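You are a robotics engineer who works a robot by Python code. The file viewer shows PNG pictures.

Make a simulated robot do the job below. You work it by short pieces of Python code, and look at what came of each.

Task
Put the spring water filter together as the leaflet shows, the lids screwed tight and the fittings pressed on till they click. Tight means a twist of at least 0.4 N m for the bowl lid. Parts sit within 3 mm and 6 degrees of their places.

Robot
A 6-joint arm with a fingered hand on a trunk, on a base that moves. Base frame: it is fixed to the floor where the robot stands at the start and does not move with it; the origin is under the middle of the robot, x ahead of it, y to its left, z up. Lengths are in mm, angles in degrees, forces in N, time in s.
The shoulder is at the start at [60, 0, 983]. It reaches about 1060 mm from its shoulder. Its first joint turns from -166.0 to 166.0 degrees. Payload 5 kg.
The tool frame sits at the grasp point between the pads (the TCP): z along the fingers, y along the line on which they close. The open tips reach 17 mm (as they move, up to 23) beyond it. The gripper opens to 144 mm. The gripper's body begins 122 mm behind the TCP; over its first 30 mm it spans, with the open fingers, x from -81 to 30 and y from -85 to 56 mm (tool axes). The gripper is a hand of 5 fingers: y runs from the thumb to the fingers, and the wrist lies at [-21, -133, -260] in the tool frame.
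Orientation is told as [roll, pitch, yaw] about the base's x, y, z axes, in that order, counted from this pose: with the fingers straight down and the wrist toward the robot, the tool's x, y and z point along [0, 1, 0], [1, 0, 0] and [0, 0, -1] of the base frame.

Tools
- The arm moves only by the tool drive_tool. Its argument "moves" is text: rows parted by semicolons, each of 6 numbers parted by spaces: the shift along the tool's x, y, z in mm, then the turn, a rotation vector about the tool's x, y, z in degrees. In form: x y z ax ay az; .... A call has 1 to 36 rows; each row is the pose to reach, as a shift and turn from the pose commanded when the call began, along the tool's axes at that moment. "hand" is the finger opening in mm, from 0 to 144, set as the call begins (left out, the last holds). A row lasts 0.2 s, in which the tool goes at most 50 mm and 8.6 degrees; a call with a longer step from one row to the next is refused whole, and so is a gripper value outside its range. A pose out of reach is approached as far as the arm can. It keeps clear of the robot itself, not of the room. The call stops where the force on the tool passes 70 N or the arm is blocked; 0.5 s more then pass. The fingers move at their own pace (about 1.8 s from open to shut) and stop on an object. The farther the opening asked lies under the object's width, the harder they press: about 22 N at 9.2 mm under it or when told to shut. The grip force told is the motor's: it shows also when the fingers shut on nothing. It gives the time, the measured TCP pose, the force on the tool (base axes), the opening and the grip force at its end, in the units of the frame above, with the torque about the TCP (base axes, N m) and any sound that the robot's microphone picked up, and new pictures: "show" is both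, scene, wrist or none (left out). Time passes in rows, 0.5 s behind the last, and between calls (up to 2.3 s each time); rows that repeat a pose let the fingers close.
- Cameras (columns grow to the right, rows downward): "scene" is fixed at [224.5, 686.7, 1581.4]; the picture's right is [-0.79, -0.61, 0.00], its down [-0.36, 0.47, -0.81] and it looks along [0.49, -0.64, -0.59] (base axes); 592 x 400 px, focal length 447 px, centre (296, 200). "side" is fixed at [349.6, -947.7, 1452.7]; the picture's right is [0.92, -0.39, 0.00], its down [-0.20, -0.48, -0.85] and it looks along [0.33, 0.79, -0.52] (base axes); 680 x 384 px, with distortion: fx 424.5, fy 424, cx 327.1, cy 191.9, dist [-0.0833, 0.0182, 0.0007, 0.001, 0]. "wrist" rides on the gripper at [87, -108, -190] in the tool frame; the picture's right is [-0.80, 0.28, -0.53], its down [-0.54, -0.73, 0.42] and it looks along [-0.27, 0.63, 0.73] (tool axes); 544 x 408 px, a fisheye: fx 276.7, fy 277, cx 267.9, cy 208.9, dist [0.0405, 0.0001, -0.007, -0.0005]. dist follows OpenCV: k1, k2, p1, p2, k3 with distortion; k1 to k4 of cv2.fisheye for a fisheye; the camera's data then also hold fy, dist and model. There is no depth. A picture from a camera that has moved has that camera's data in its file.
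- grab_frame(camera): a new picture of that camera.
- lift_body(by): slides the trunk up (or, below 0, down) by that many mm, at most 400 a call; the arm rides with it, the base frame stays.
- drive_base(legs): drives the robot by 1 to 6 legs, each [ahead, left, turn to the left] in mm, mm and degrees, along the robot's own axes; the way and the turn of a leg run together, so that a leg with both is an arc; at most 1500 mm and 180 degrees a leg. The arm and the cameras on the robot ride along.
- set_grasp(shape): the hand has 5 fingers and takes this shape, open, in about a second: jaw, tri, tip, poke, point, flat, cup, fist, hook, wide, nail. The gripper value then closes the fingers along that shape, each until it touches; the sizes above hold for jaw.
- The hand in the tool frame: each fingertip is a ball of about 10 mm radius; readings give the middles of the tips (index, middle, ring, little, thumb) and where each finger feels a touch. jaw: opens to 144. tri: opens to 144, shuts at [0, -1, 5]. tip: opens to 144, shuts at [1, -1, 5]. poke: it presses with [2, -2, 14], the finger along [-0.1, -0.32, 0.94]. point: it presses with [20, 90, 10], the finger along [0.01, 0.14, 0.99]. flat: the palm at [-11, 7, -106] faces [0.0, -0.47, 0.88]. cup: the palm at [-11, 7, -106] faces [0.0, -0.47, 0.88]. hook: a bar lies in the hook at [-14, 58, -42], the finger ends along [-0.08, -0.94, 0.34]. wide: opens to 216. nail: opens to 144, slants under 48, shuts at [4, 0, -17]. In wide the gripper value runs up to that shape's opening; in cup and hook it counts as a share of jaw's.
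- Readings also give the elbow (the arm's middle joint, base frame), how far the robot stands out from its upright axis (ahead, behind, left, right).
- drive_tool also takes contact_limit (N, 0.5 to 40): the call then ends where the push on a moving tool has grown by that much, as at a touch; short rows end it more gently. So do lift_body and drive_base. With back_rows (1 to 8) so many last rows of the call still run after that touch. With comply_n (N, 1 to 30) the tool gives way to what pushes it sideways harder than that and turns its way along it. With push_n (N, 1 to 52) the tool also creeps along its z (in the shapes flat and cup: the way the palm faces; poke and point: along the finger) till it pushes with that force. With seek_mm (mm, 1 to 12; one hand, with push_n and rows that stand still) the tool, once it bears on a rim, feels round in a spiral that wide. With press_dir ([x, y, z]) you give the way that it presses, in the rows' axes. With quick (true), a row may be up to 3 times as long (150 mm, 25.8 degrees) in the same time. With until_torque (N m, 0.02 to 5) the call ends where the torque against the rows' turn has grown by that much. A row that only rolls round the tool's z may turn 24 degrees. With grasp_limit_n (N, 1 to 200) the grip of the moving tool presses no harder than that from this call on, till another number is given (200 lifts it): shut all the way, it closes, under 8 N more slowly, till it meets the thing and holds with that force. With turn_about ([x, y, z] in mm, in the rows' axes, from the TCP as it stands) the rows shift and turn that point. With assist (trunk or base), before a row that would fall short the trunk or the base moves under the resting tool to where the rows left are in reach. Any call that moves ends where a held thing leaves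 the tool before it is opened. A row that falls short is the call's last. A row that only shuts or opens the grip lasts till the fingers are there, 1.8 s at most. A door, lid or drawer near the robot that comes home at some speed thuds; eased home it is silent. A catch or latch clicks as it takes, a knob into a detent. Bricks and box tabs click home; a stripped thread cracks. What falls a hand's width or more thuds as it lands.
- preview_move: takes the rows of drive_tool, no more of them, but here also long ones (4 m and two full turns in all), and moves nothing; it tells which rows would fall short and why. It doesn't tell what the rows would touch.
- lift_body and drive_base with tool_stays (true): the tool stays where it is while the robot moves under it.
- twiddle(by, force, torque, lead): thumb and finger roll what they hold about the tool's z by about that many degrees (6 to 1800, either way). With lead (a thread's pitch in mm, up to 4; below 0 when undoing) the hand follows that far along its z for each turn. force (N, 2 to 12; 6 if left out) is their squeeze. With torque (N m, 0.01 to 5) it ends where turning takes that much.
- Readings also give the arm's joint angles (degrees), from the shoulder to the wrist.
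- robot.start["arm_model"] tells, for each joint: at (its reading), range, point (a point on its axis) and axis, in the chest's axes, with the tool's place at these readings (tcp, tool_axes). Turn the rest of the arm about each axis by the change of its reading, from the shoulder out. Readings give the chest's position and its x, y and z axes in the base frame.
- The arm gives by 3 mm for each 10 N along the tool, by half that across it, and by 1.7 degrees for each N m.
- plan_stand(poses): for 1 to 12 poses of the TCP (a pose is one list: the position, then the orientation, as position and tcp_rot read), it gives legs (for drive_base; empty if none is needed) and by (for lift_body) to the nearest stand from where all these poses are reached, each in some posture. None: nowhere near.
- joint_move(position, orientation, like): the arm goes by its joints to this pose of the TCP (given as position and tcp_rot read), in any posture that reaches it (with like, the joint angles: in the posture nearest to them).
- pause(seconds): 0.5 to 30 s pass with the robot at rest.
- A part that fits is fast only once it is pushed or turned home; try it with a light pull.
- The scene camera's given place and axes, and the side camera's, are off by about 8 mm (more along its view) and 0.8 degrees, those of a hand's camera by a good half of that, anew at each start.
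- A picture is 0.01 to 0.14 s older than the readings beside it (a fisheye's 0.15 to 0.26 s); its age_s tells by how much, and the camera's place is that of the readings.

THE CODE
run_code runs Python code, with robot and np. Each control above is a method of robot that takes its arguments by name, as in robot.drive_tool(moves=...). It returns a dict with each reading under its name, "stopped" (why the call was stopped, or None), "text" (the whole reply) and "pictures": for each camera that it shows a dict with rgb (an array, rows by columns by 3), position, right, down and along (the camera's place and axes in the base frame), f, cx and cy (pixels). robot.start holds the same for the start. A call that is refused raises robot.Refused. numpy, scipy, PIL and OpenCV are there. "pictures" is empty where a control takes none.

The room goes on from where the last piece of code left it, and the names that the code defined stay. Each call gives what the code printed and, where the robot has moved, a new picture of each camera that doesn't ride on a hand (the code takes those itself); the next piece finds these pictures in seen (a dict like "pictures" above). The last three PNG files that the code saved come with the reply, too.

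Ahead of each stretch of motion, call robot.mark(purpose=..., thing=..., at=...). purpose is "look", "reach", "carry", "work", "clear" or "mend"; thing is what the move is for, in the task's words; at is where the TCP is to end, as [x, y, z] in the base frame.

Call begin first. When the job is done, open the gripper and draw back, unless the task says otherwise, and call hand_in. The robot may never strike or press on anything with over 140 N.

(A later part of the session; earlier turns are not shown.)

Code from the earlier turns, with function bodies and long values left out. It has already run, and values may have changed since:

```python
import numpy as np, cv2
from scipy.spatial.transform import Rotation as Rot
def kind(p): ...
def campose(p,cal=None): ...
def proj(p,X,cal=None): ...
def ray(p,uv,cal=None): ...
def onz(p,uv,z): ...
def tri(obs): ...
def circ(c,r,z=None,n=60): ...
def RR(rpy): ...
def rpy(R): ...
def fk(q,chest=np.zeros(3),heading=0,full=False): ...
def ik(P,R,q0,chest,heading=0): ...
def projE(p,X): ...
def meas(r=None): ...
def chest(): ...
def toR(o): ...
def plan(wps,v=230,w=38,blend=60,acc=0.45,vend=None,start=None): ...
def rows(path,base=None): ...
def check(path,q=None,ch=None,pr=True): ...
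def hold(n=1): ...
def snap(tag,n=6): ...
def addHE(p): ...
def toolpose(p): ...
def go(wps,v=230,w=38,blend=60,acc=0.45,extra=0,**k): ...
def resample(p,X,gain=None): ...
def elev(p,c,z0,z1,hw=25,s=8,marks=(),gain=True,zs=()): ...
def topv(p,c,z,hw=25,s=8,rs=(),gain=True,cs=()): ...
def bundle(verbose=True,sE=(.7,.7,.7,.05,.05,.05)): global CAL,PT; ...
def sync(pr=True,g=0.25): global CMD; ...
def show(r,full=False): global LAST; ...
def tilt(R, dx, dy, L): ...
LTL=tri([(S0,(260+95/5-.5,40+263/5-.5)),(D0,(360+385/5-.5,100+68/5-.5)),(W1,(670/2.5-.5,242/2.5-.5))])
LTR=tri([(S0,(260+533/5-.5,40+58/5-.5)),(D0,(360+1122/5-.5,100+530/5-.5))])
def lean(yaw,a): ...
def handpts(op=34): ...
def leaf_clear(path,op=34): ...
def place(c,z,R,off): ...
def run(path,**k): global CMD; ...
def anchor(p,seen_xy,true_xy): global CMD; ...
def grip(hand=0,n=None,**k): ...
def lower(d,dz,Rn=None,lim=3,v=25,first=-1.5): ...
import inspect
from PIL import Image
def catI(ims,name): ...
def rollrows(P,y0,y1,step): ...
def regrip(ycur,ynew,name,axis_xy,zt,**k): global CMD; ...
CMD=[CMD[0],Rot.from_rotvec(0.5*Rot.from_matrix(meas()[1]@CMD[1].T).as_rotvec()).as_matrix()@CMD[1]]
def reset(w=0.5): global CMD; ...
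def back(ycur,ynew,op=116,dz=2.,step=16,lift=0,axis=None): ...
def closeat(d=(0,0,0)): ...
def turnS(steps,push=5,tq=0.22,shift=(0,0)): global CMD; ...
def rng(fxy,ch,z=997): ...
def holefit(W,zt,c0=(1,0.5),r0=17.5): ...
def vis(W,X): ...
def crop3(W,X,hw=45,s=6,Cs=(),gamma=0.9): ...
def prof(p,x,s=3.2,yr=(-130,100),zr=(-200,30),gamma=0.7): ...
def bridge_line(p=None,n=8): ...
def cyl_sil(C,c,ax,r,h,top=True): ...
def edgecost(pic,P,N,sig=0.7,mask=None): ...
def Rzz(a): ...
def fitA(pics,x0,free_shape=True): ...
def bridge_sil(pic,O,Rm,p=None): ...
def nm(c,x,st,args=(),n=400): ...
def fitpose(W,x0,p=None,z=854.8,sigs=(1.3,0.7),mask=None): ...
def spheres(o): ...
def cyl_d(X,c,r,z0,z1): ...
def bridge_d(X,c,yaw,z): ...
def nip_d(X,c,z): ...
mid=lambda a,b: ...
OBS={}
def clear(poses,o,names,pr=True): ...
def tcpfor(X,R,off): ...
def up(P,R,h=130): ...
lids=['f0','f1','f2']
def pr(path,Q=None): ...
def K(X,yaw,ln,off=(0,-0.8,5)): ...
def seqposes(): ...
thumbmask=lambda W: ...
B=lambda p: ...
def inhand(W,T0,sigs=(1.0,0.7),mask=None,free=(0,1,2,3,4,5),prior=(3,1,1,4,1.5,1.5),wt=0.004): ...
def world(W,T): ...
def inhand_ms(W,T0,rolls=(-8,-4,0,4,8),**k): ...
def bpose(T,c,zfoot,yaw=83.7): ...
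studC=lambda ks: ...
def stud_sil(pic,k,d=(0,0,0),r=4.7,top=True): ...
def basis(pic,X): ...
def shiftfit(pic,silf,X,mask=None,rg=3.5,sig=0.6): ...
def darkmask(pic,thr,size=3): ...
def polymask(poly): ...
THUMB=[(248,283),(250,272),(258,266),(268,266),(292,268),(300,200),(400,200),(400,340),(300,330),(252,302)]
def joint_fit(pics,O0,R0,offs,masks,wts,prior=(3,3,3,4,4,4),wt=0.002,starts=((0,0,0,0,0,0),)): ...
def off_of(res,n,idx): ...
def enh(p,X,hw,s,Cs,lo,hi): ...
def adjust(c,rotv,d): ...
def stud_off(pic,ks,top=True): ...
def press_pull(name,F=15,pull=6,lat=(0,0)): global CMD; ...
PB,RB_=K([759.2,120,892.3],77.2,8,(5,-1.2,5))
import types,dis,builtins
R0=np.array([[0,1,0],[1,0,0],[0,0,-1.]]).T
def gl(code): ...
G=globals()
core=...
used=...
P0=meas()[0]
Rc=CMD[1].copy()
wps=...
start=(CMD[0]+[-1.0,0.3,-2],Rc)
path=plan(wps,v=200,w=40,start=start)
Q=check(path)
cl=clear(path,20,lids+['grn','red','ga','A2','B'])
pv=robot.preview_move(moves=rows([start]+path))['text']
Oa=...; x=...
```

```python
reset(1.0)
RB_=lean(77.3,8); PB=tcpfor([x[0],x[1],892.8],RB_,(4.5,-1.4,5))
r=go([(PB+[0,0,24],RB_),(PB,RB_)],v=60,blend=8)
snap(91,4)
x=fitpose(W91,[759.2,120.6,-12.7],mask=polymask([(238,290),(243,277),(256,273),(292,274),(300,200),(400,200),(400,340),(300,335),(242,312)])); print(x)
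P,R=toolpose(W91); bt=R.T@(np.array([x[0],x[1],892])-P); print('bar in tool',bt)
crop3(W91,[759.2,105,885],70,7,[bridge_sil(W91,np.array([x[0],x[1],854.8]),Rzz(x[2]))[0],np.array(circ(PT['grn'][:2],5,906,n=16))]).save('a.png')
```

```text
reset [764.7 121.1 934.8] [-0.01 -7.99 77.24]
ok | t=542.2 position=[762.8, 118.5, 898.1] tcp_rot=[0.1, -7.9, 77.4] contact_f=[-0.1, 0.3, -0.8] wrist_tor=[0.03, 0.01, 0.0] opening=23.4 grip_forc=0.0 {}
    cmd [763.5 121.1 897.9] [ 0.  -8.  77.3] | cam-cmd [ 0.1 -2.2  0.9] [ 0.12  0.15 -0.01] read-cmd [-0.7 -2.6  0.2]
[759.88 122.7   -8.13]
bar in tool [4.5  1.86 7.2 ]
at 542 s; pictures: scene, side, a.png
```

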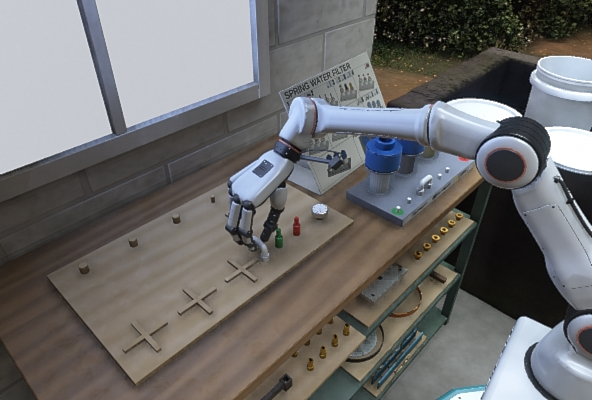

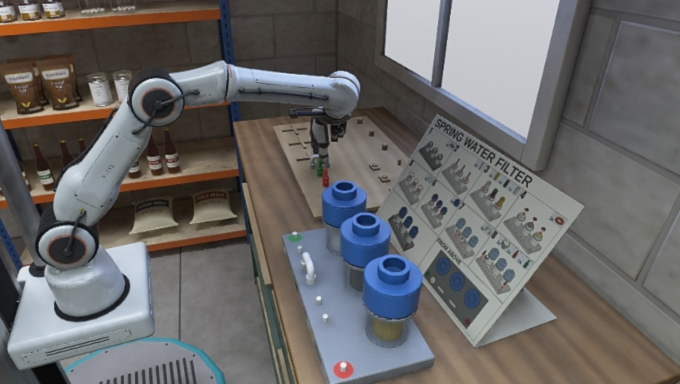

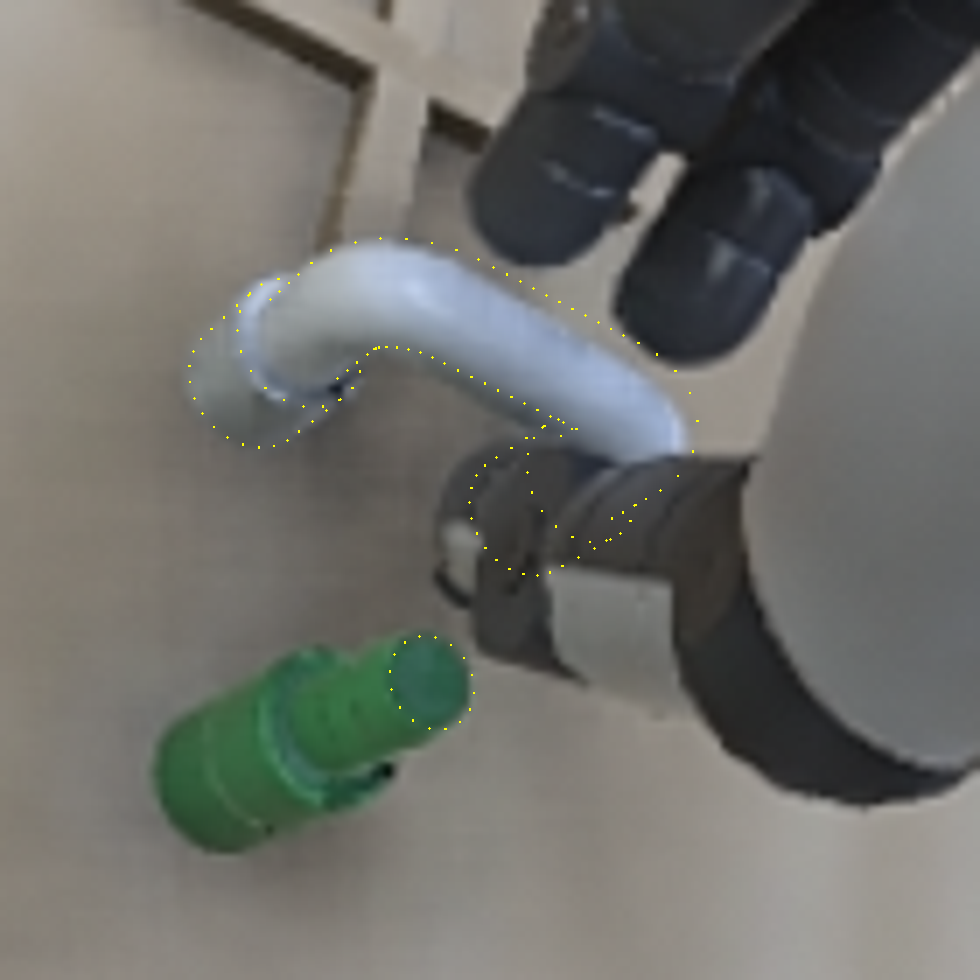

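```python
Pn=CMD[0]+[0.2,0.9,-1.2]
r=run([(Pn,CMD[1])]*5,hand=0,grasp_limit_n=10); print(r['fingertips'])
snap(92,5)
THM=polymask(THUMB)
FING=lambda W:(lambda uv:THM(uv))
P,R=toolpose(W92)
TB0=(np.array([4.6,-0.8,5.0]),R.T@Rzz(-12.7)@Rzz(180))
def inhand_ms(W,T0,rolls=(-8,-4,0,4),**k):
    best=None
    for a in rolls:
        T=inhand(W,(T0[0],Rot.from_euler('x',a,degrees=True).as_matrix()@T0[1]),mask=THM,**k)
        s=edgecost(W,*bridge_sil(W,*world(W,T)),sig=0.7,mask=THM); O,Rw=world(W,T)
        print(a,'score %.4f'%s,O.round(1),Rot.from_matrix(Rw).as_euler('xyz',degrees=True).round(1))
        if best is None or s>best[0]: best=(s,T)
    return best[1]
TB=inhand_ms(W92,TB0,rolls=(-6,-3,0))
O,Rw=world(W92,TB)
catI([crop3(W92,[759.2,112,885],55,8,[bridge_sil(W92,O,Rw)[0]]),crop3(S92,[759.2,120,880],20,20,[bridge_sil(S92,O,Rw)[0]],gamma=0.7)],'a.png')
```

```text
ok | t=543.7 position=[763.4, 121.9, 898.0] tcp_rot=[0.0, -7.9, 77.4] contact_f=[0.6, -0.1, -0.1] wrist_tor=[0.01, 0.0, -0.03] opening=11.6 grip_forc=10.1 {'mean force': [-0.12, 0.41, 0.33], 'touch': [[11.5, 6.2, 3.9], [-11.7, 5.7, 4.1], None, None, [0.4, -8.7, 4.8]]}
[[11.9, 13.8, 4.7], [-12.2, 13.2, 5.4], [-34.9, -9.9, -85.9], [-50.4, -10.7, -94.6], [0.4, -17.1, 3.6]]
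    in hand [ 4.82 -0.27  4.55] change [ 0.22  0.53 -0.45  3.    0.21  0.1 ]
-6 score 0.5581 [760.  124.4 856. ] [ -3.   -0.2 167.2]
    in hand [ 4.81 -0.25  4.53] change [ 0.21  0.55 -0.47  0.14  0.3   0.15]
-3 score 0.5586 [760.  124.4 856. ] [ -2.9  -0.3 167.2]
    in hand [ 4.96 -0.12  4.75] change [ 0.36  0.68 -0.25 -1.52 -0.14  0.51]
0 score 0.5574 [759.9 123.6 855.8] [ -1.5   0.1 166.8]
at 544 s; pictures: scene, side, a.png
```

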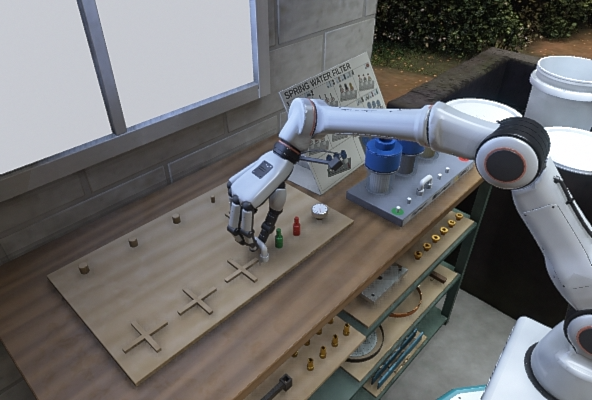

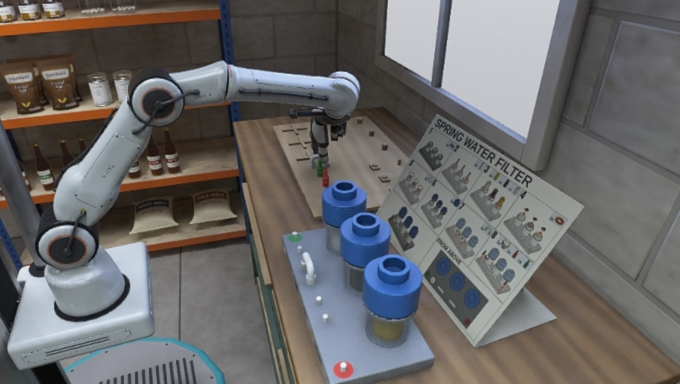

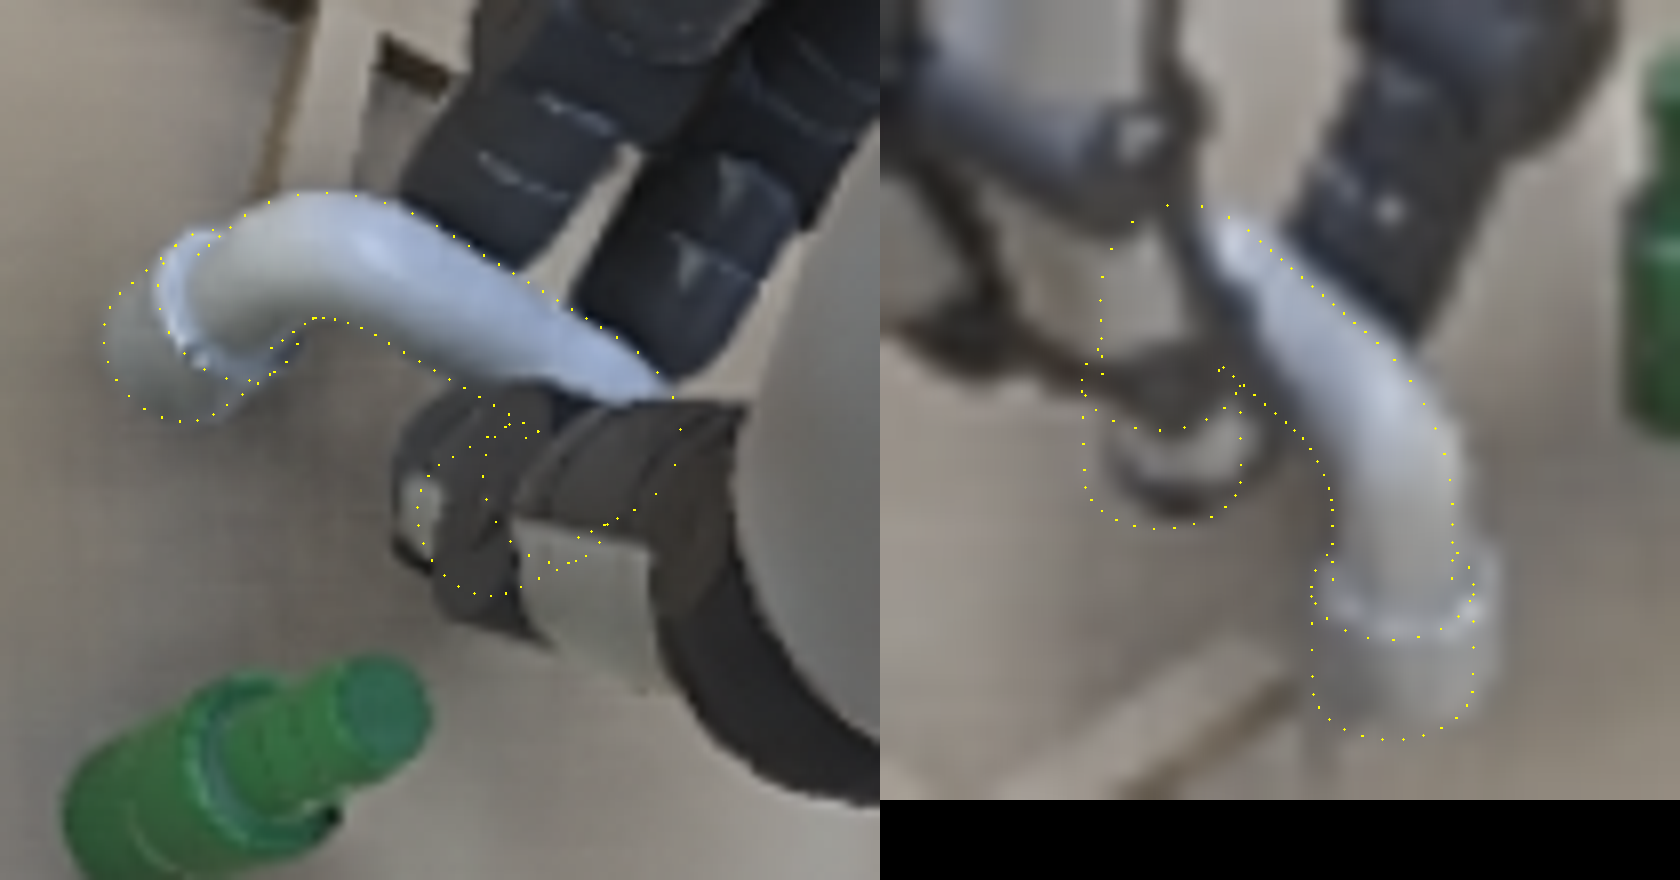

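```python
TB=(np.array([4.8,-0.5,4.6]),Rot.from_euler('x',-2.4,degrees=True).as_matrix()@TB0[1])
reset(0.5); P0=CMD[0].copy()
Ph,Rh=bpose(TB,mid('s4','s5'),887.5); print(Ph,rpy(Rh))
wps=[(P0+[0,0,75],CMD[1],35),((590,-130,978),lean(12,7),70),((545,-290,975),lean(-4,6),50),(Ph+[-22,45,36],None,30),(Ph+[-6,0,18],Rh,12),(Ph,Rh)]
path=plan(wps,v=190,w=40); Q=check(path); print(Q[:,1].min()); cl=clear(path,12,lids+['grn','red','ga','A2'])
clear([(Ph+[0,0,-z],Rh) for z in (0,10,19)],12,lids)
pv=robot.preview_move(moves=rows(path))['text']; print(pv)
if pv.startswith('every row') and cl[0][1][0]>4:
    robot.mark(purpose='carry',thing='second bridge',at=(Ph+[0,0,-19]).round(0).tolist())
    r=go(wps,v=190,w=40)
    snap(93,10)
    O,Rw=world(W93,TB); print(O.round(1),Rot.from_matrix(Rw).as_euler('xyz',degrees=True).round(1),mid('s4','s5'))
    catI([enh(D93,O+[0,0,10],24,12,[bridge_sil(D93,O,Rw)[0],stud_sil(D93,'s5')[0]],40,190),enh(S93,O+[0,0,10],15,19,[bridge_sil(S93,O,Rw)[0]]+[stud_sil(S93,k)[0] for k in ('s4','s5')],40,190),enh(W93,O+[0,35,15],55,7,[bridge_sil(W93,O,Rw)[0],stud_sil(W93,'s4')[0],bridge_sil(W93,Oa,Rzz(83.7))[0]],30,220)],'a.png')
```

```text
reset [763.9 121.5 897.8] [ 0.01 -7.97 77.34]
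[ 547.28 -438.9   929.32] [ 0.02 -5.63 -6.31]
rows 22 err 0.0 maxstep [ 5.  8.  0. 11.  3.  7.  7.] min q5 49 min q3 62 end [ 52.   4.   0. 106.  28.  54. -83.]
-16.873687883350474
    [('f0', (7.8, 'mid2', 14)), ('f1', (9.3, 'idx2', 21)), ('f2', (14.7, 'mid2', 21))]
    [('f1', (9.3, 'idx2', 2)), ('f2', (14.7, 'mid2', 0)), ('f0', (120.1, 'idx2', 0))]
every row is in reach
fingertips at the last pose, as now bent (base frame): [[561.0, -429.0, 923.0], [558.0, -453.0, 923.0], [523.0, -473.0, 1011.0], [520.0, -488.0, 1020.0], [529.0, -438.0, 921.0]]
ok | t=549.3 position=[546.9, -439.5, 927.1] tcp_rot=[-0.1, -5.8, -6.1] contact_f=[0.5, 0.6, -0.3] wrist_tor=[-0.02, 0.02, -0.03] opening=10.1 grip_forc=10.5 {'touch': [[13.6, 5.9, 4.8], [-11.7, 5.8, 3.4], None, None, [-0.3, -7.7, 5.1]]}
    cmd [ 547.3 -438.9  929.3] [ 0.02 -5.63 -6.31] | cam-cmd [-1.4 -1.2 -3.5] [-0.15 -0.03  0.04] read-cmd [-0.4 -0.6 -2.2]
[ 546.4 -435.4  884. ] [-0.   0.1 83.7] [ 547.76 -434.12]
at 549 s; pictures: scene, side, a.png
```

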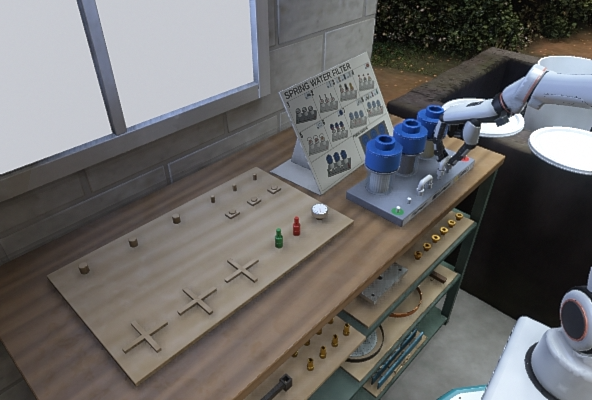

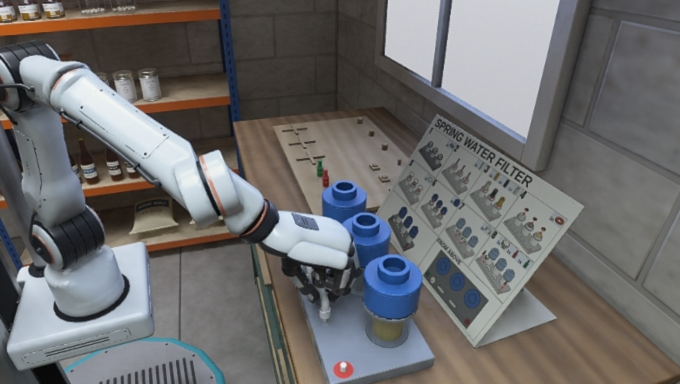

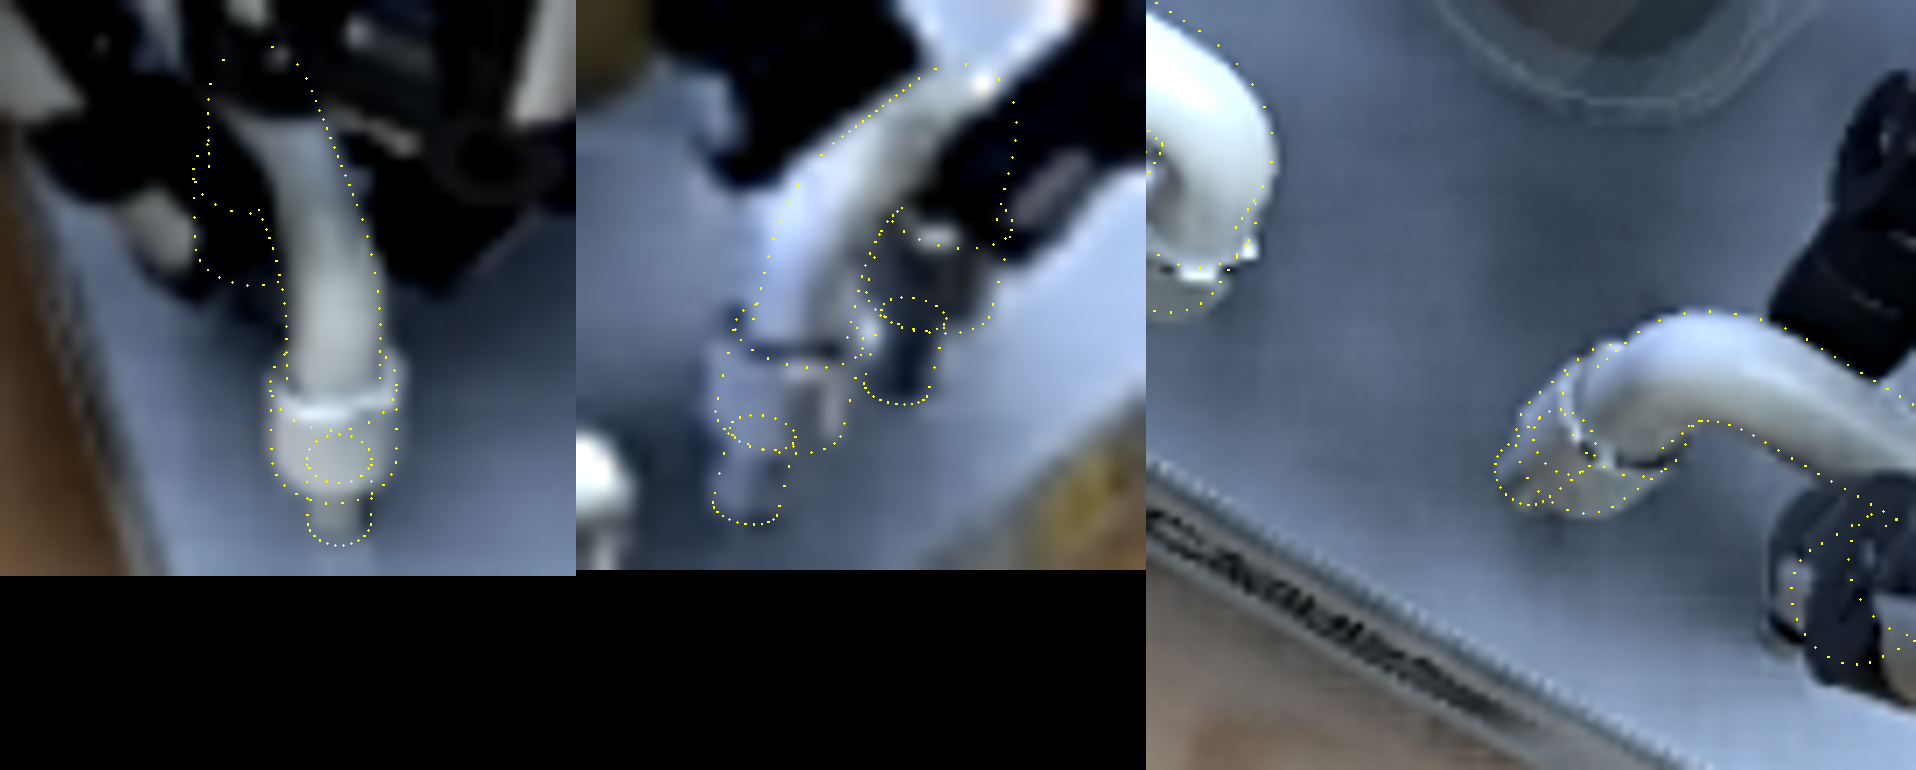

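```python
def ref_off(pic,mask=None):
    x=shiftfit(pic,lambda d:bridge_sil(pic,Oa+d,Rzz(83.7)),Oa+[0,0,20],mask=mask,rg=3); print('   ref',kind(pic),x[0].round(2)); return x[0][0]*x[1]+x[0][1]*x[2]
oD,oS=ref_off(D90),ref_off(S90)
def bridge_est(D,S,W,O0,ks,starts):
    offs=[oD,oS,ref_off(W,THM)]
    Oj,Rj=joint_fit([D,S,W],O0,Rzz(83.7),offs,[darkmask(D,45),darkmask(S,40),THM],[1,0.7,1],starts=starts)
    print(Oj.round(1),Rot.from_matrix(Rj).as_euler('xyz',degrees=True).round(1))
    for s,k in zip((1,-1),ks): print(k,(Oj+s*22.5*Rj[:,0]-np.array([*PT[k][:2],881.7])).round(1))
    catI([enh(D,O0+[0,0,10],24,12,[bridge_sil(D,Oj,Rj)[0]+offs[0],stud_sil(D,ks[1])[0]],40,190),enh(S,O0+[0,0,10],15,19,[bridge_sil(S,Oj,Rj)[0]+offs[1]],40,190),enh(W,O0+[0,35,15],55,7,[bridge_sil(W,Oj,Rj)[0]+offs[2],stud_sil(W,ks[0])[0]+offs[2],bridge_sil(W,Oa,Rzz(83.7))[0]+offs[2]],30,220)],'a.png')
    return Oj,Rj
Oj,Rj=bridge_est(D93,S93,W93,np.array([546.8,-435.,885.]),('s4','s5'),((0,0,0,0,0,0),(0,0.5,1,0,0,2),(0,-0.5,0,0,0,-2)))
```

```text
ref side [-0.26  0.62]
   ref scene [0.51 0.01]
   ref wrist [ 0.99 -1.21]
(0, 0, 0, 0, 0, 0) -> [ 0.9  0.1 -0.8  2.3 -0.2 -0.7] -1.5910
(0, 0.5, 1, 0, 0, 2) -> [ 0.6  1.  -0.9  1.   1.2  0.9] -1.5898
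(0, -0.5, 0, 0, 0, -2) -> [ 0.5  0.   0.2  1.4 -2.4 -1.3] -1.5751
[ 547.8 -434.2  884.2] [ 0.1 -2.3 83. ]
s4 [ 0.2 -0.1  3.4]
s5 [-0.2  0.   1.6]
at 549 s; pictures: a.png
```

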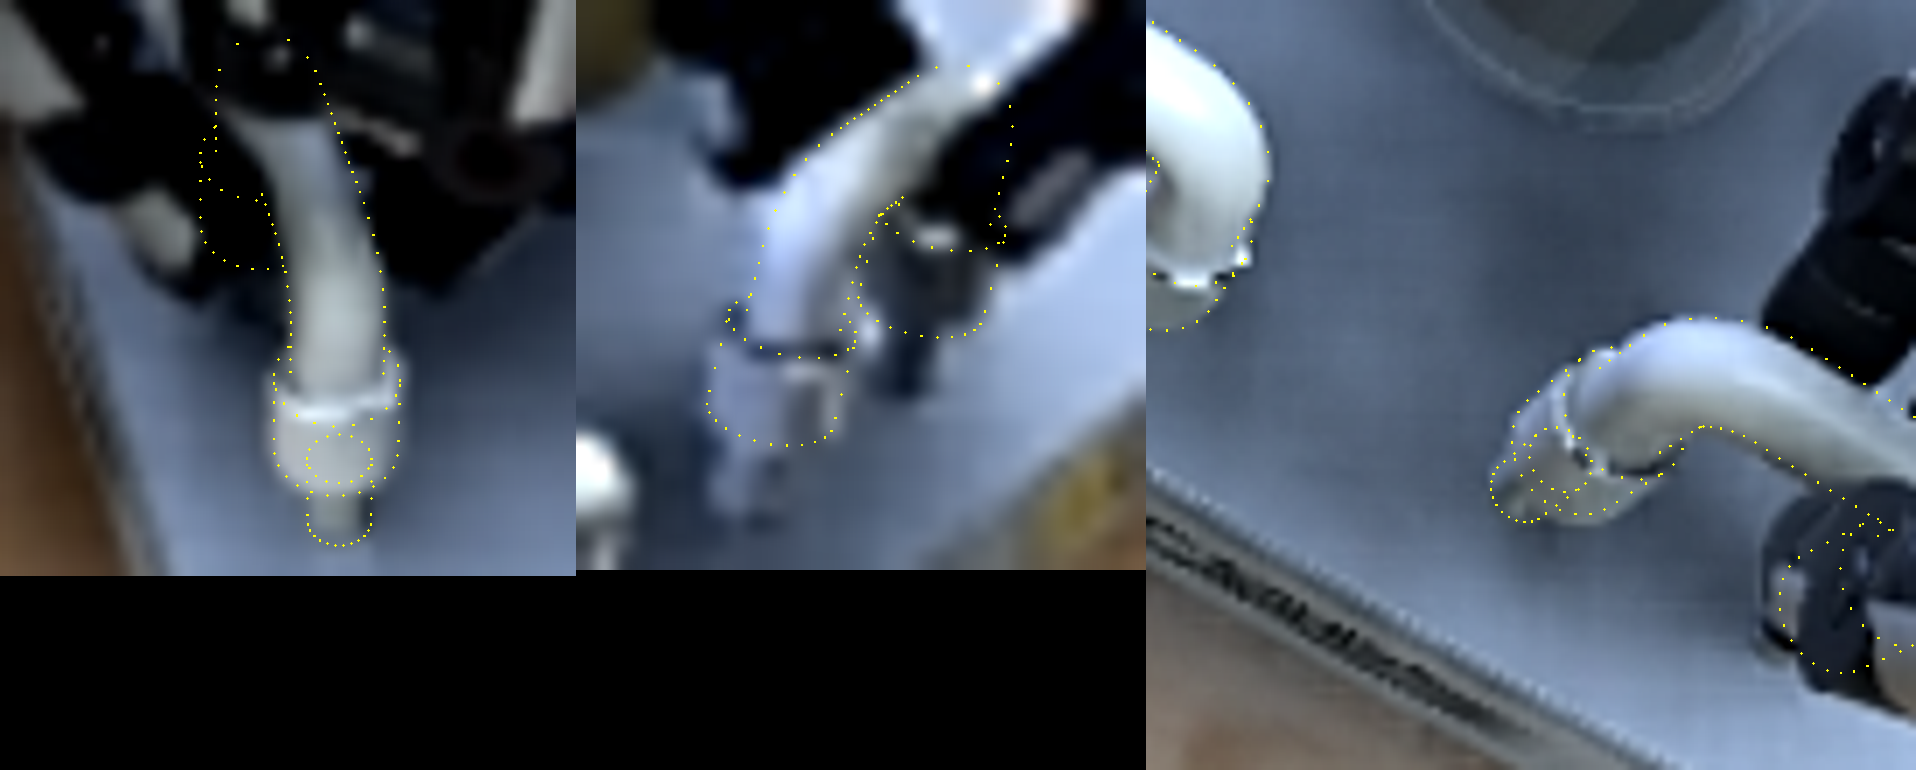

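```python
z0=meas()[0][2]
r=go([(CMD[0]+[0.1,0,-21],CMD[1])],v=12,acc=0.25,contact_limit=6)
print('went down %.1f'%(z0-meas()[0][2]))
snap(94,6)
Ob=np.array([*mid('s4','s5'),868.5])
catI([enh(D94,Ob+[0,0,20],24,12,[bridge_sil(D94,Ob,Rzz(83.7))[0]+oD],40,190),enh(S94,Ob+[0,0,20],15,19,[bridge_sil(S94,Ob,Rzz(83.7))[0]+oS],40,190),enh(W94,Ob+[0,35,25],55,7,[bridge_sil(W94,Ob,Rzz(83.7))[0],bridge_sil(W94,Oa,Rzz(83.7))[0]],30,220)],'a.png')
```

```text
STOP stopped in row 11: the force on the tool changed by as much as was asked; the commanded pose now lies on the row's line, as far along as the tool got | t=552.0 position=[546.7, -439.3, 911.4] tcp_rot=[-0.1, -5.7, -6.1] contact_f=[0.0, -0.3, -0.1] wrist_tor=[-0.01, 0.01, 0.04] opening=11.7 grip_forc=9.7 {'touch': [[11.8, 7.6, 4.5], [-13.4, 6.1, 4.2], None, None, [-0.1, -8.7, 4.5]], 'heard': 'snap', 'stopped in row 11': "the force on the tool changed by as much as was asked; the commanded pose now lies on the row's line, as far along as the tool got"}
    cmd [ 547.1 -439.1  911.4] [-0.02 -5.65 -6.3 ] | cam-cmd [-1.5  0.3 -0.9] [-0.08  0.01  0.14] read-cmd [-0.4 -0.2 -0. ]
went down 15.7
at 552 s; pictures: scene, side, a.png
```

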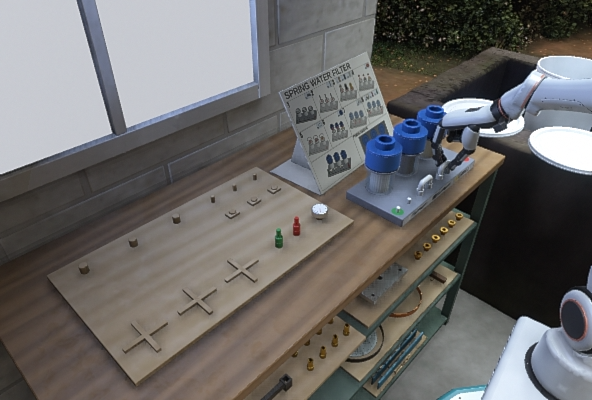

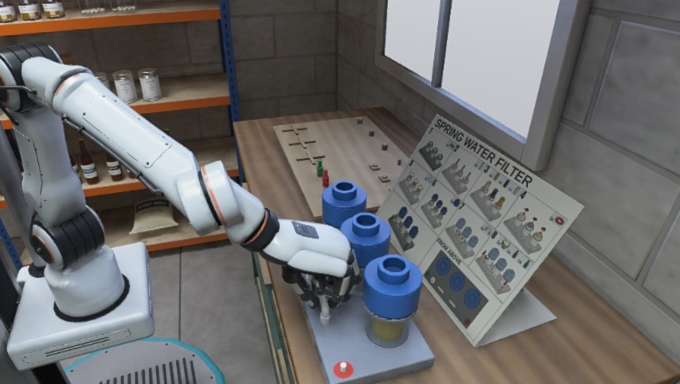

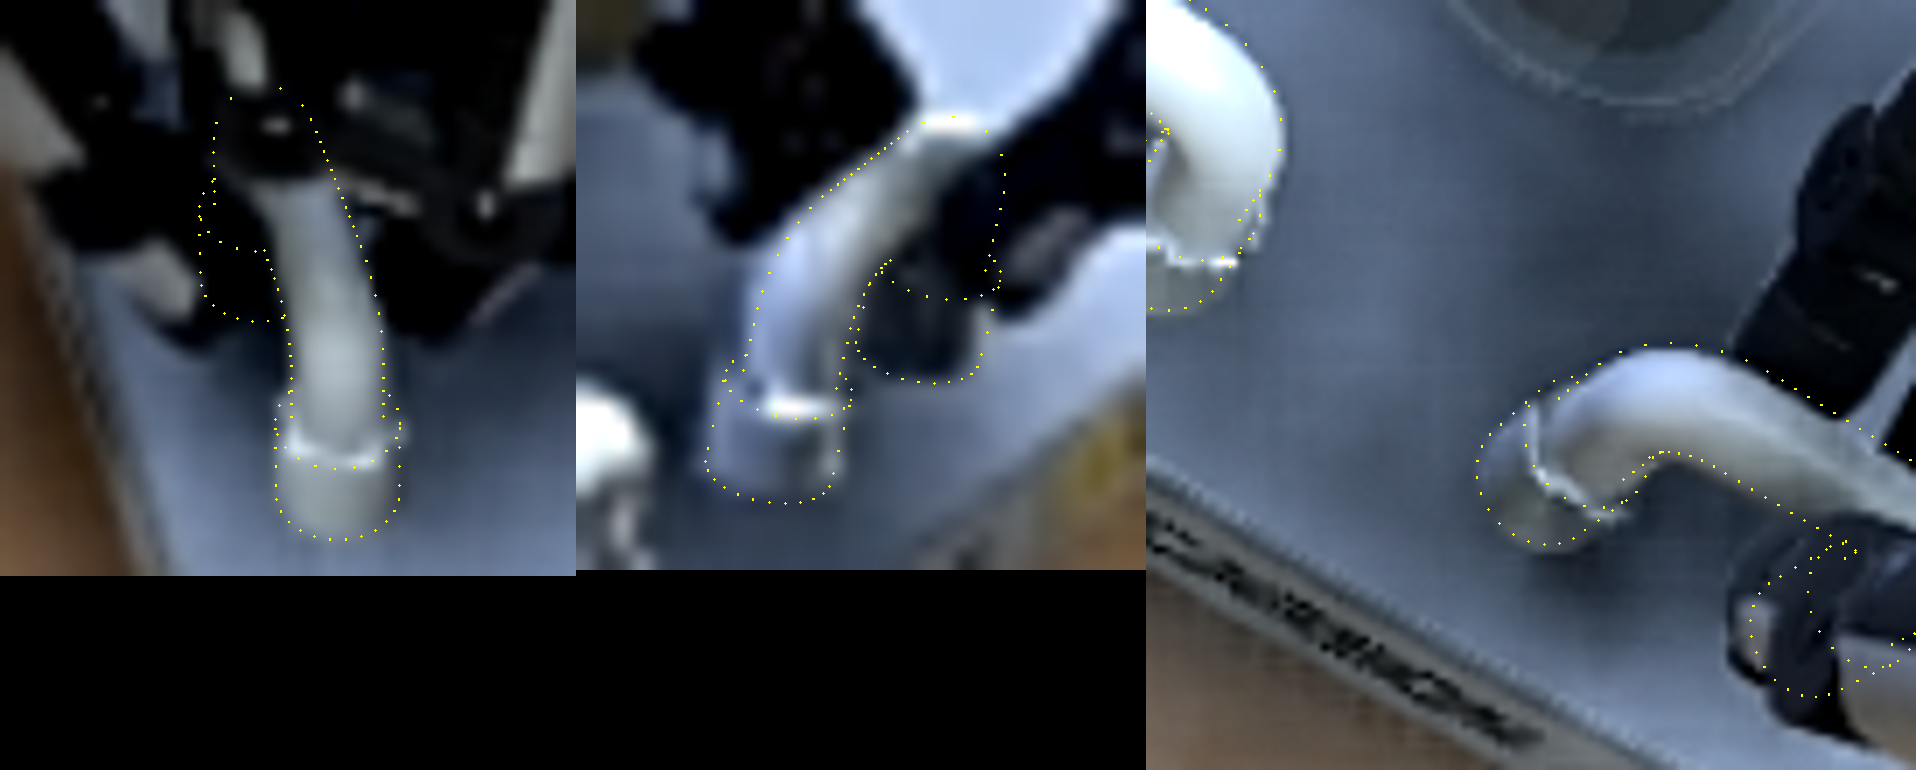

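```python
r=press_pull('second bridge',F=12,pull=5)
snap(95,10)
print(LTL,LTR)
def vis2(W,X):
    d,a,uv,el,az=vis(W,X); return d,a,uv,el,az
Ws={k:v for k,v in globals().items() if k[0]=='W' and k[1:].isdigit() and isinstance(v,dict)}
catI([topv(W,PT['ga'][:2],884.7,hw=26,s=9,rs=(19,)) for W in (W11,W34,W57,W85)],'a.png')
# leaflet, 'from above' panel and step 8
Image.fromarray(np.clip(D95['f32'],0,255).astype(np.uint8)).crop((410,220,530,345)).resize((1080,1125),Image.BICUBIC).save('b.png')
catI([elev(W85,PT['ga'][:2],845,900,hw=30,s=10),elev(W85,PT['red'][:2],845,915,hw=20,s=10),elev(W43,PT['grn'][:2],845,915,hw=20,s=10),elev(W91,PT['grn'][:2],835,925,hw=20,s=8)],'c.png')
```

```text
ok | t=553.4 position=[545.8, -439.1, 911.3] tcp_rot=[-0.1, -6.0, -6.2] contact_f=[1.1, 0.2, 7.1] wrist_tor=[0.02, 0.01, -0.01] opening=11.8 grip_forc=9.8 {'touch': [[12.0, 7.1, 4.0], [-13.3, 6.9, 4.4], None, None, [-0.3, -8.5, 5.1]]}
    pressed 0.1
ok | t=554.4 position=[544.8, -440.0, 913.1] tcp_rot=[0.0, -5.7, -6.3] contact_f=[2.8, -0.6, -6.1] wrist_tor=[0.02, -0.01, 0.01] opening=11.6 grip_forc=10.3 {'touch': [[12.6, 7.4, 4.8], [-13.7, 7.3, 4.5], None, None, [0.3, -6.6, 5.1]]}
    pulled: z +1.7 force [2.8, -0.6, -6.1]
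[ 936.12 -176.67 1104.15] [ 919.01 -596.3  1104.54]
at 554 s; pictures: scene, side, a.png, b.png, c.png
```

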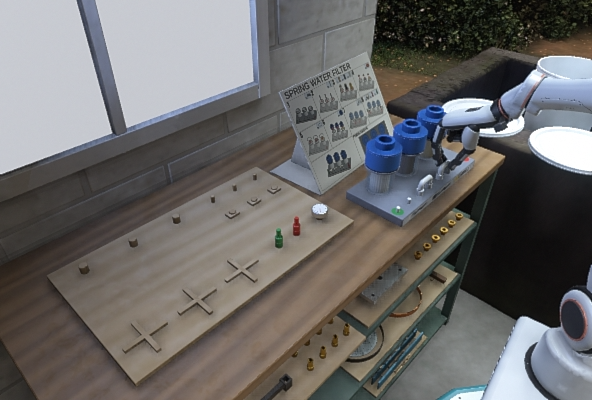

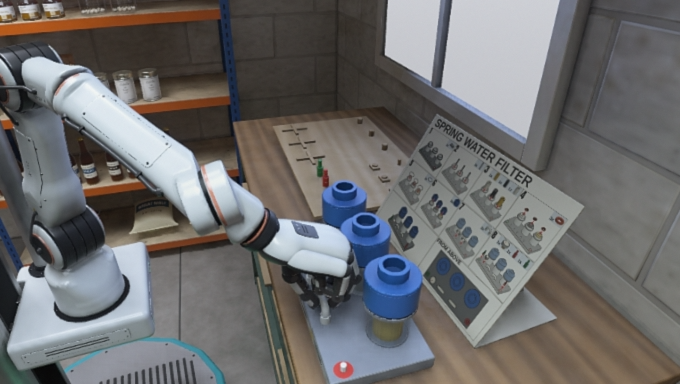

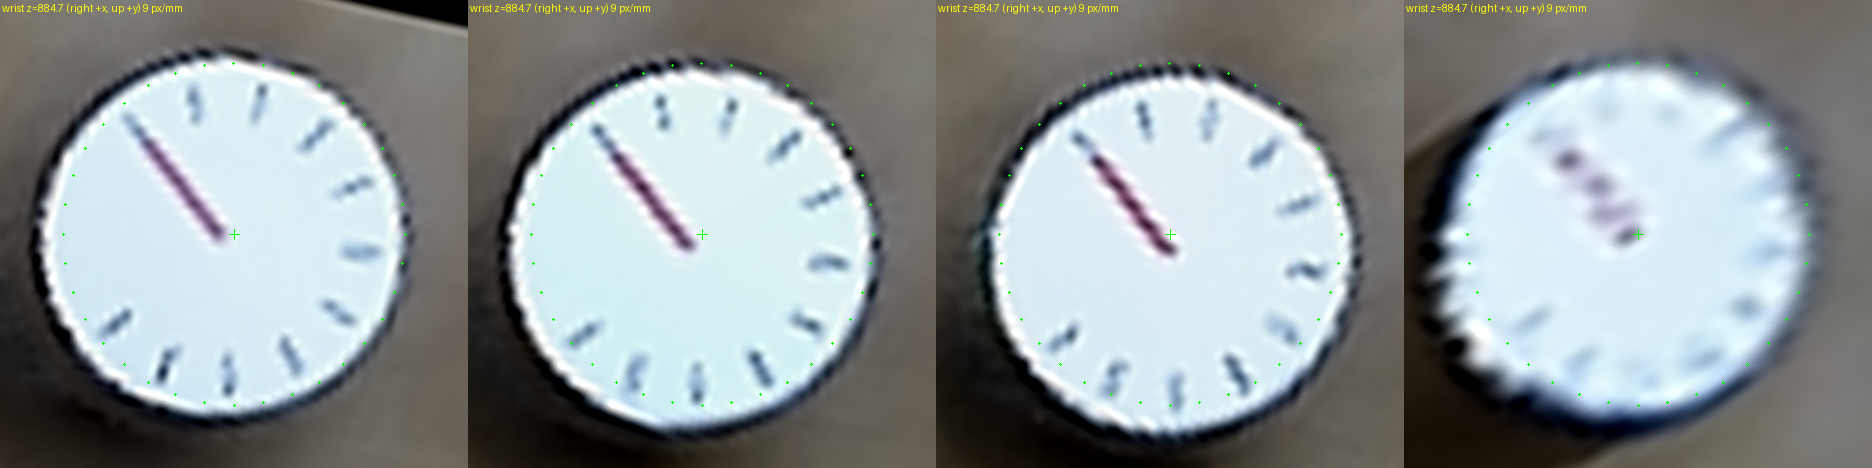

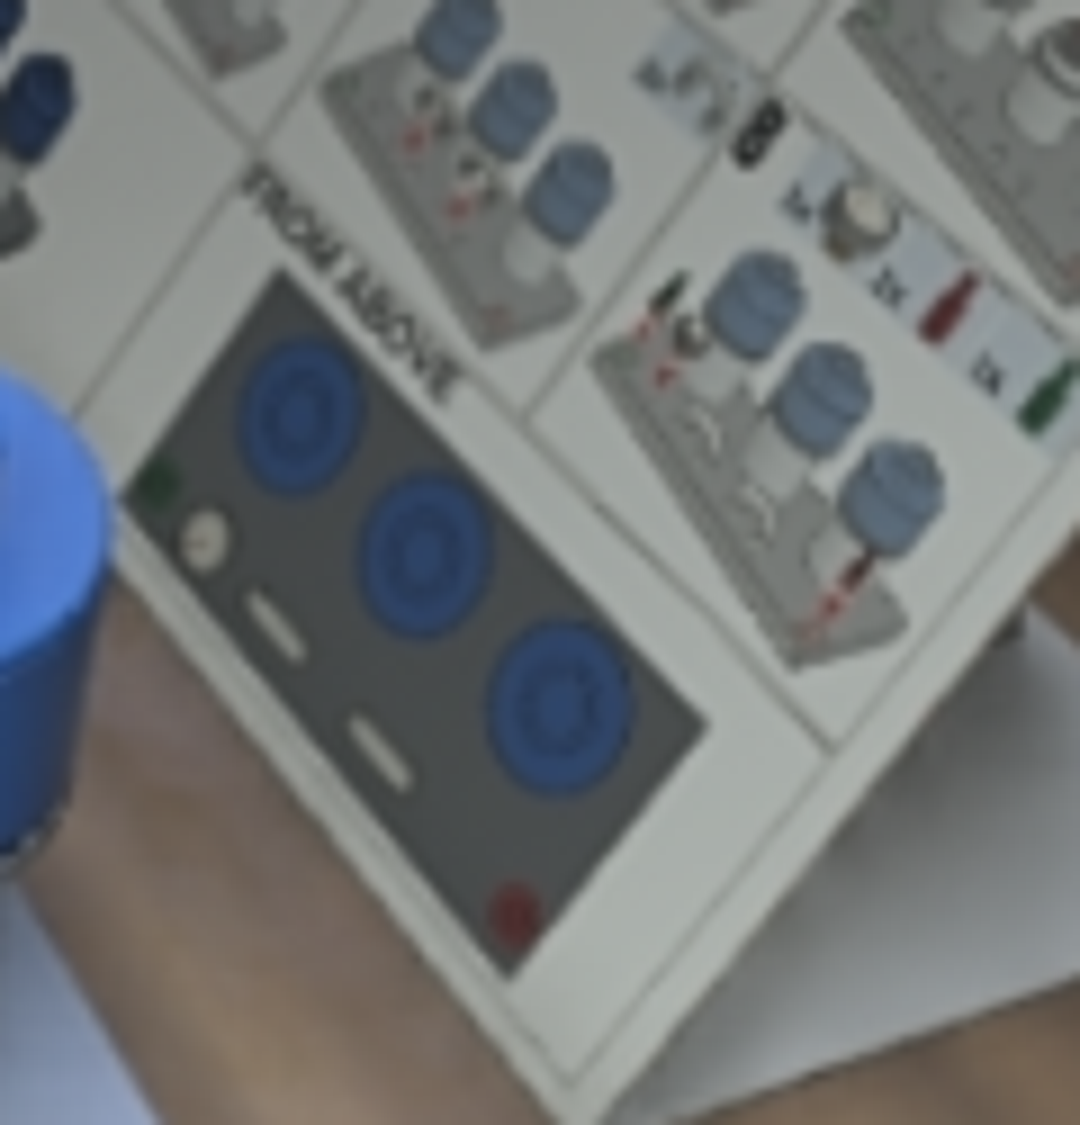

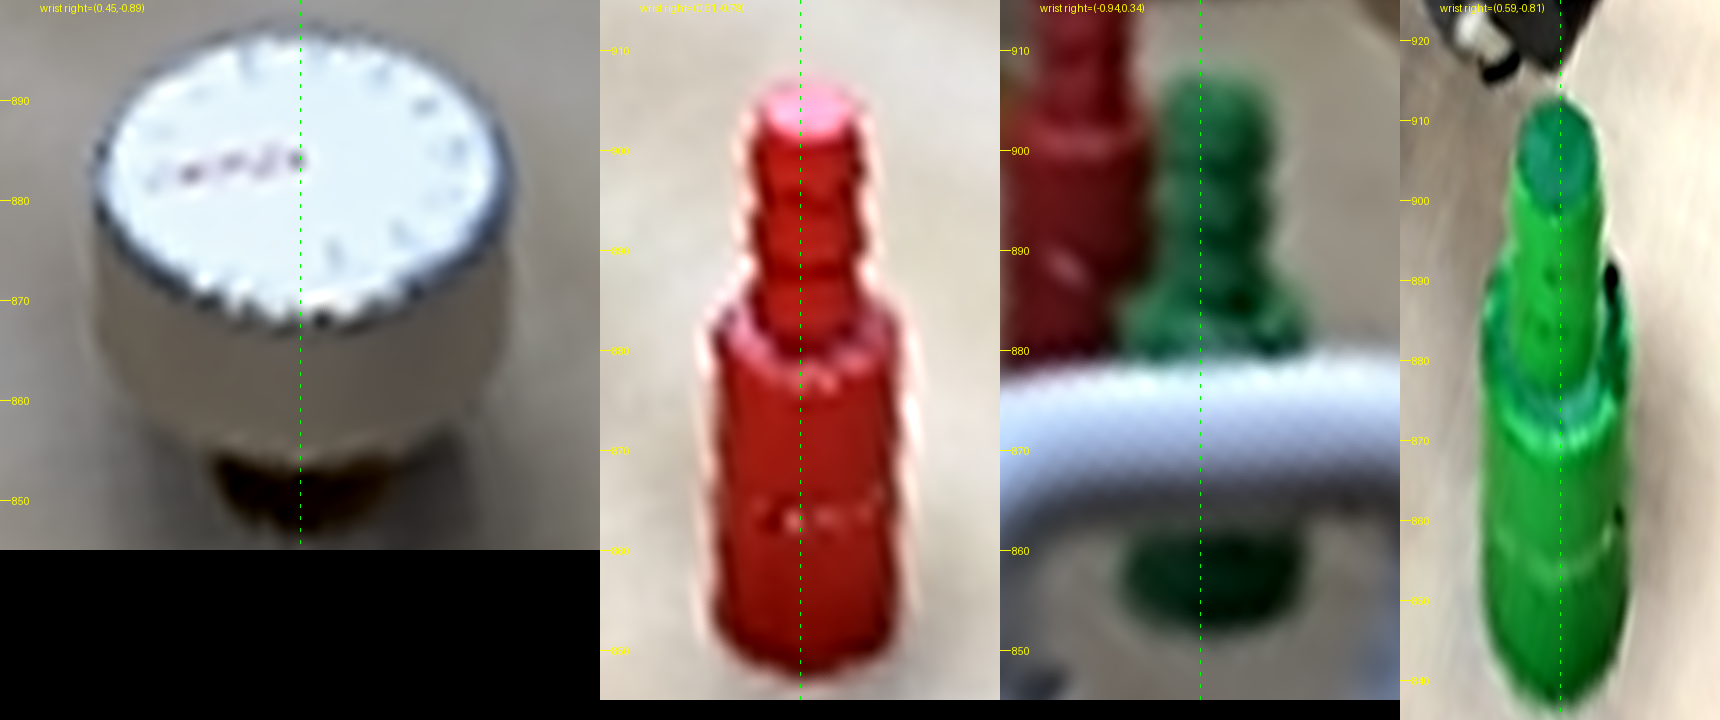

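```python
PT['ga']=np.array([724.6,-74.6,884.7])
OBS['ga']=lambda X:cyl_d(X,PT['ga'],21,854.8,885); OBS['ga2']=lambda X:cyl_d(X,PT['s1'],21,868.5,898.6)
for yw in (-50,-55,-60,-65,-130,-140,-150):
    k=K([*PT['s1'][:2],892.5],yw,1.5); print('gauge',yw,end=''); clear(up(*k),50,lids+['A2'])
for yw in (-40,-60,-80):
    k=K([*PT['s6'][:2],909],yw,2); print('red',yw,end=''); clear(up(*k),24,lids+['B2'])
for yw in (-70,-80,-90,-100,-120,-135):
    k=K([*PT['s0'][:2],909],yw,2); print('green',yw,end=''); clear(up(*k),24,lids+['ga2','A2'])
# rectified leaflet
LB=np.array([788,-173,844.]); eu=(LTR-LTL)/np.linalg.norm(LTR-LTL); ev=LTL-LB; ev-=ev@eu*eu; Hh=np.linalg.norm(ev); ev/=Hh
def leafv(p,u0,u1,v0,v1,s):
    u=np.arange(u0,u1,1/s); v=np.arange(v1,v0,-1/s); U,V=np.meshgrid(u,v)
    return Image.fromarray(resample(p,LB+U[...,None]*eu+V[...,None]*ev,True))
best=[]
Xg=LB+235*eu+22*ev
for k,W in Ws.items():
    d,a,uv,el,az=vis(W,Xg)
    if a<55 and 10<uv[0]<534 and 10<uv[1]<398 and not (uv[0]>245 and 130<uv[1]<375): best.append((round(d),k,uv.round()))
print(sorted(best,key=lambda a:a[0])[:8])
catI([leafv(Ws[k],205,300,0,80,5) for d,k,uv in sorted(best,key=lambda a:a[0])[:3]]+[leafv(D95,205,300,0,80,5)],'a.png')
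```

```text
gauge -50    [('f0', (-3.4, 'idx2', 0)), ('A2', (9.9, 'mid1', 0)), ('f1', (33.8, 'mid2', 7))]
gauge -55    [('f0', (2.1, 'idx3', 0)), ('A2', (6.4, 'mid1', 0)), ('f1', (34.5, 'mid2', 7))]
gauge -60    [('A2', (2.9, 'mid1', 0)), ('f0', (7.1, 'idx3', 0)), ('f1', (36.1, 'mid2', 0))]
gauge -65    [('A2', (-1.1, 'mid1', 0)), ('f0', (11.5, 'idx3', 0)), ('f1', (38.1, 'idx2', 0))]
gauge -130    [('A2', (1.0, 'idx1', 0)), ('f0', (2.9, 'thenar', 0)), ('f1', (76.1, 'side', 0))]
gauge -140    [('f0', (-3.1, 'thenar', 0)), ('A2', (8.3, 'idx1', 0)), ('f1', (80.5, 'side', 0))]
gauge -150    [('f0', (-7.8, 'thenar', 0)), ('A2', (14.8, 'idx1', 0)), ('f1', (84.9, 'side', 0))]
red -40    [('f2', (28.8, 'idx3', 0)), ('B2', (78.0, 'th1', 0)), ('f1', (119.0, 'cam', 0))]
red -60    [('f2', (43.0, 'idx1', 4)), ('B2', (69.5, 'th1', 0)), ('f1', (85.7, 'cam', 0))]
red -80    [('f2', (32.6, 'thenar', 0)), ('B2', (63.0, 'th1', 0)), ('f1', (64.4, 'cam', 0))]
green -70    [('ga2', (1.1, 'midnail', 0)), ('f0', (4.9, 'idx2', 0)), ('A2', (49.4, 'mid1', 0))]
green -80    [('ga2', (2.1, 'midnail', 0)), ('f0', (12.6, 'idx2', 0)), ('A2', (47.9, 'mid2', 0))]
green -90    [('ga2', (4.2, 'mid1', 0)), ('f0', (21.6, 'idx2', 0)), ('A2', (48.7, 'mid2', 0))]
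green -100    [('ga2', (4.8, 'idx1', 0)), ('f0', (30.1, 'idx3', 0)), ('A2', (51.6, 'idx2', 0))]
green -120    [('ga2', (1.3, 'idxnail', 0)), ('f0', (43.7, 'idx1', 4)), ('A2', (50.5, 'idx1', 0))]
green -135    [('ga2', (1.9, 'idxnail', 0)), ('f0', (35.0, 'thenar', 0)), ('A2', (54.7, 'idx1', 0))]
[(317, 'W72', array([102., 335.])), (328, 'W62', array([ 55., 322.])), (329, 'W61', array([ 55., 327.])), (332, 'W71', array([145., 389.])), (333, 'W60', array([ 55., 324.])), (335, 'W69', array([143., 387.])), (336, 'W58', array([ 55., 324.])), (343, 'W38', array([119., 164.]))]
at 554 s; pictures: a.png
```

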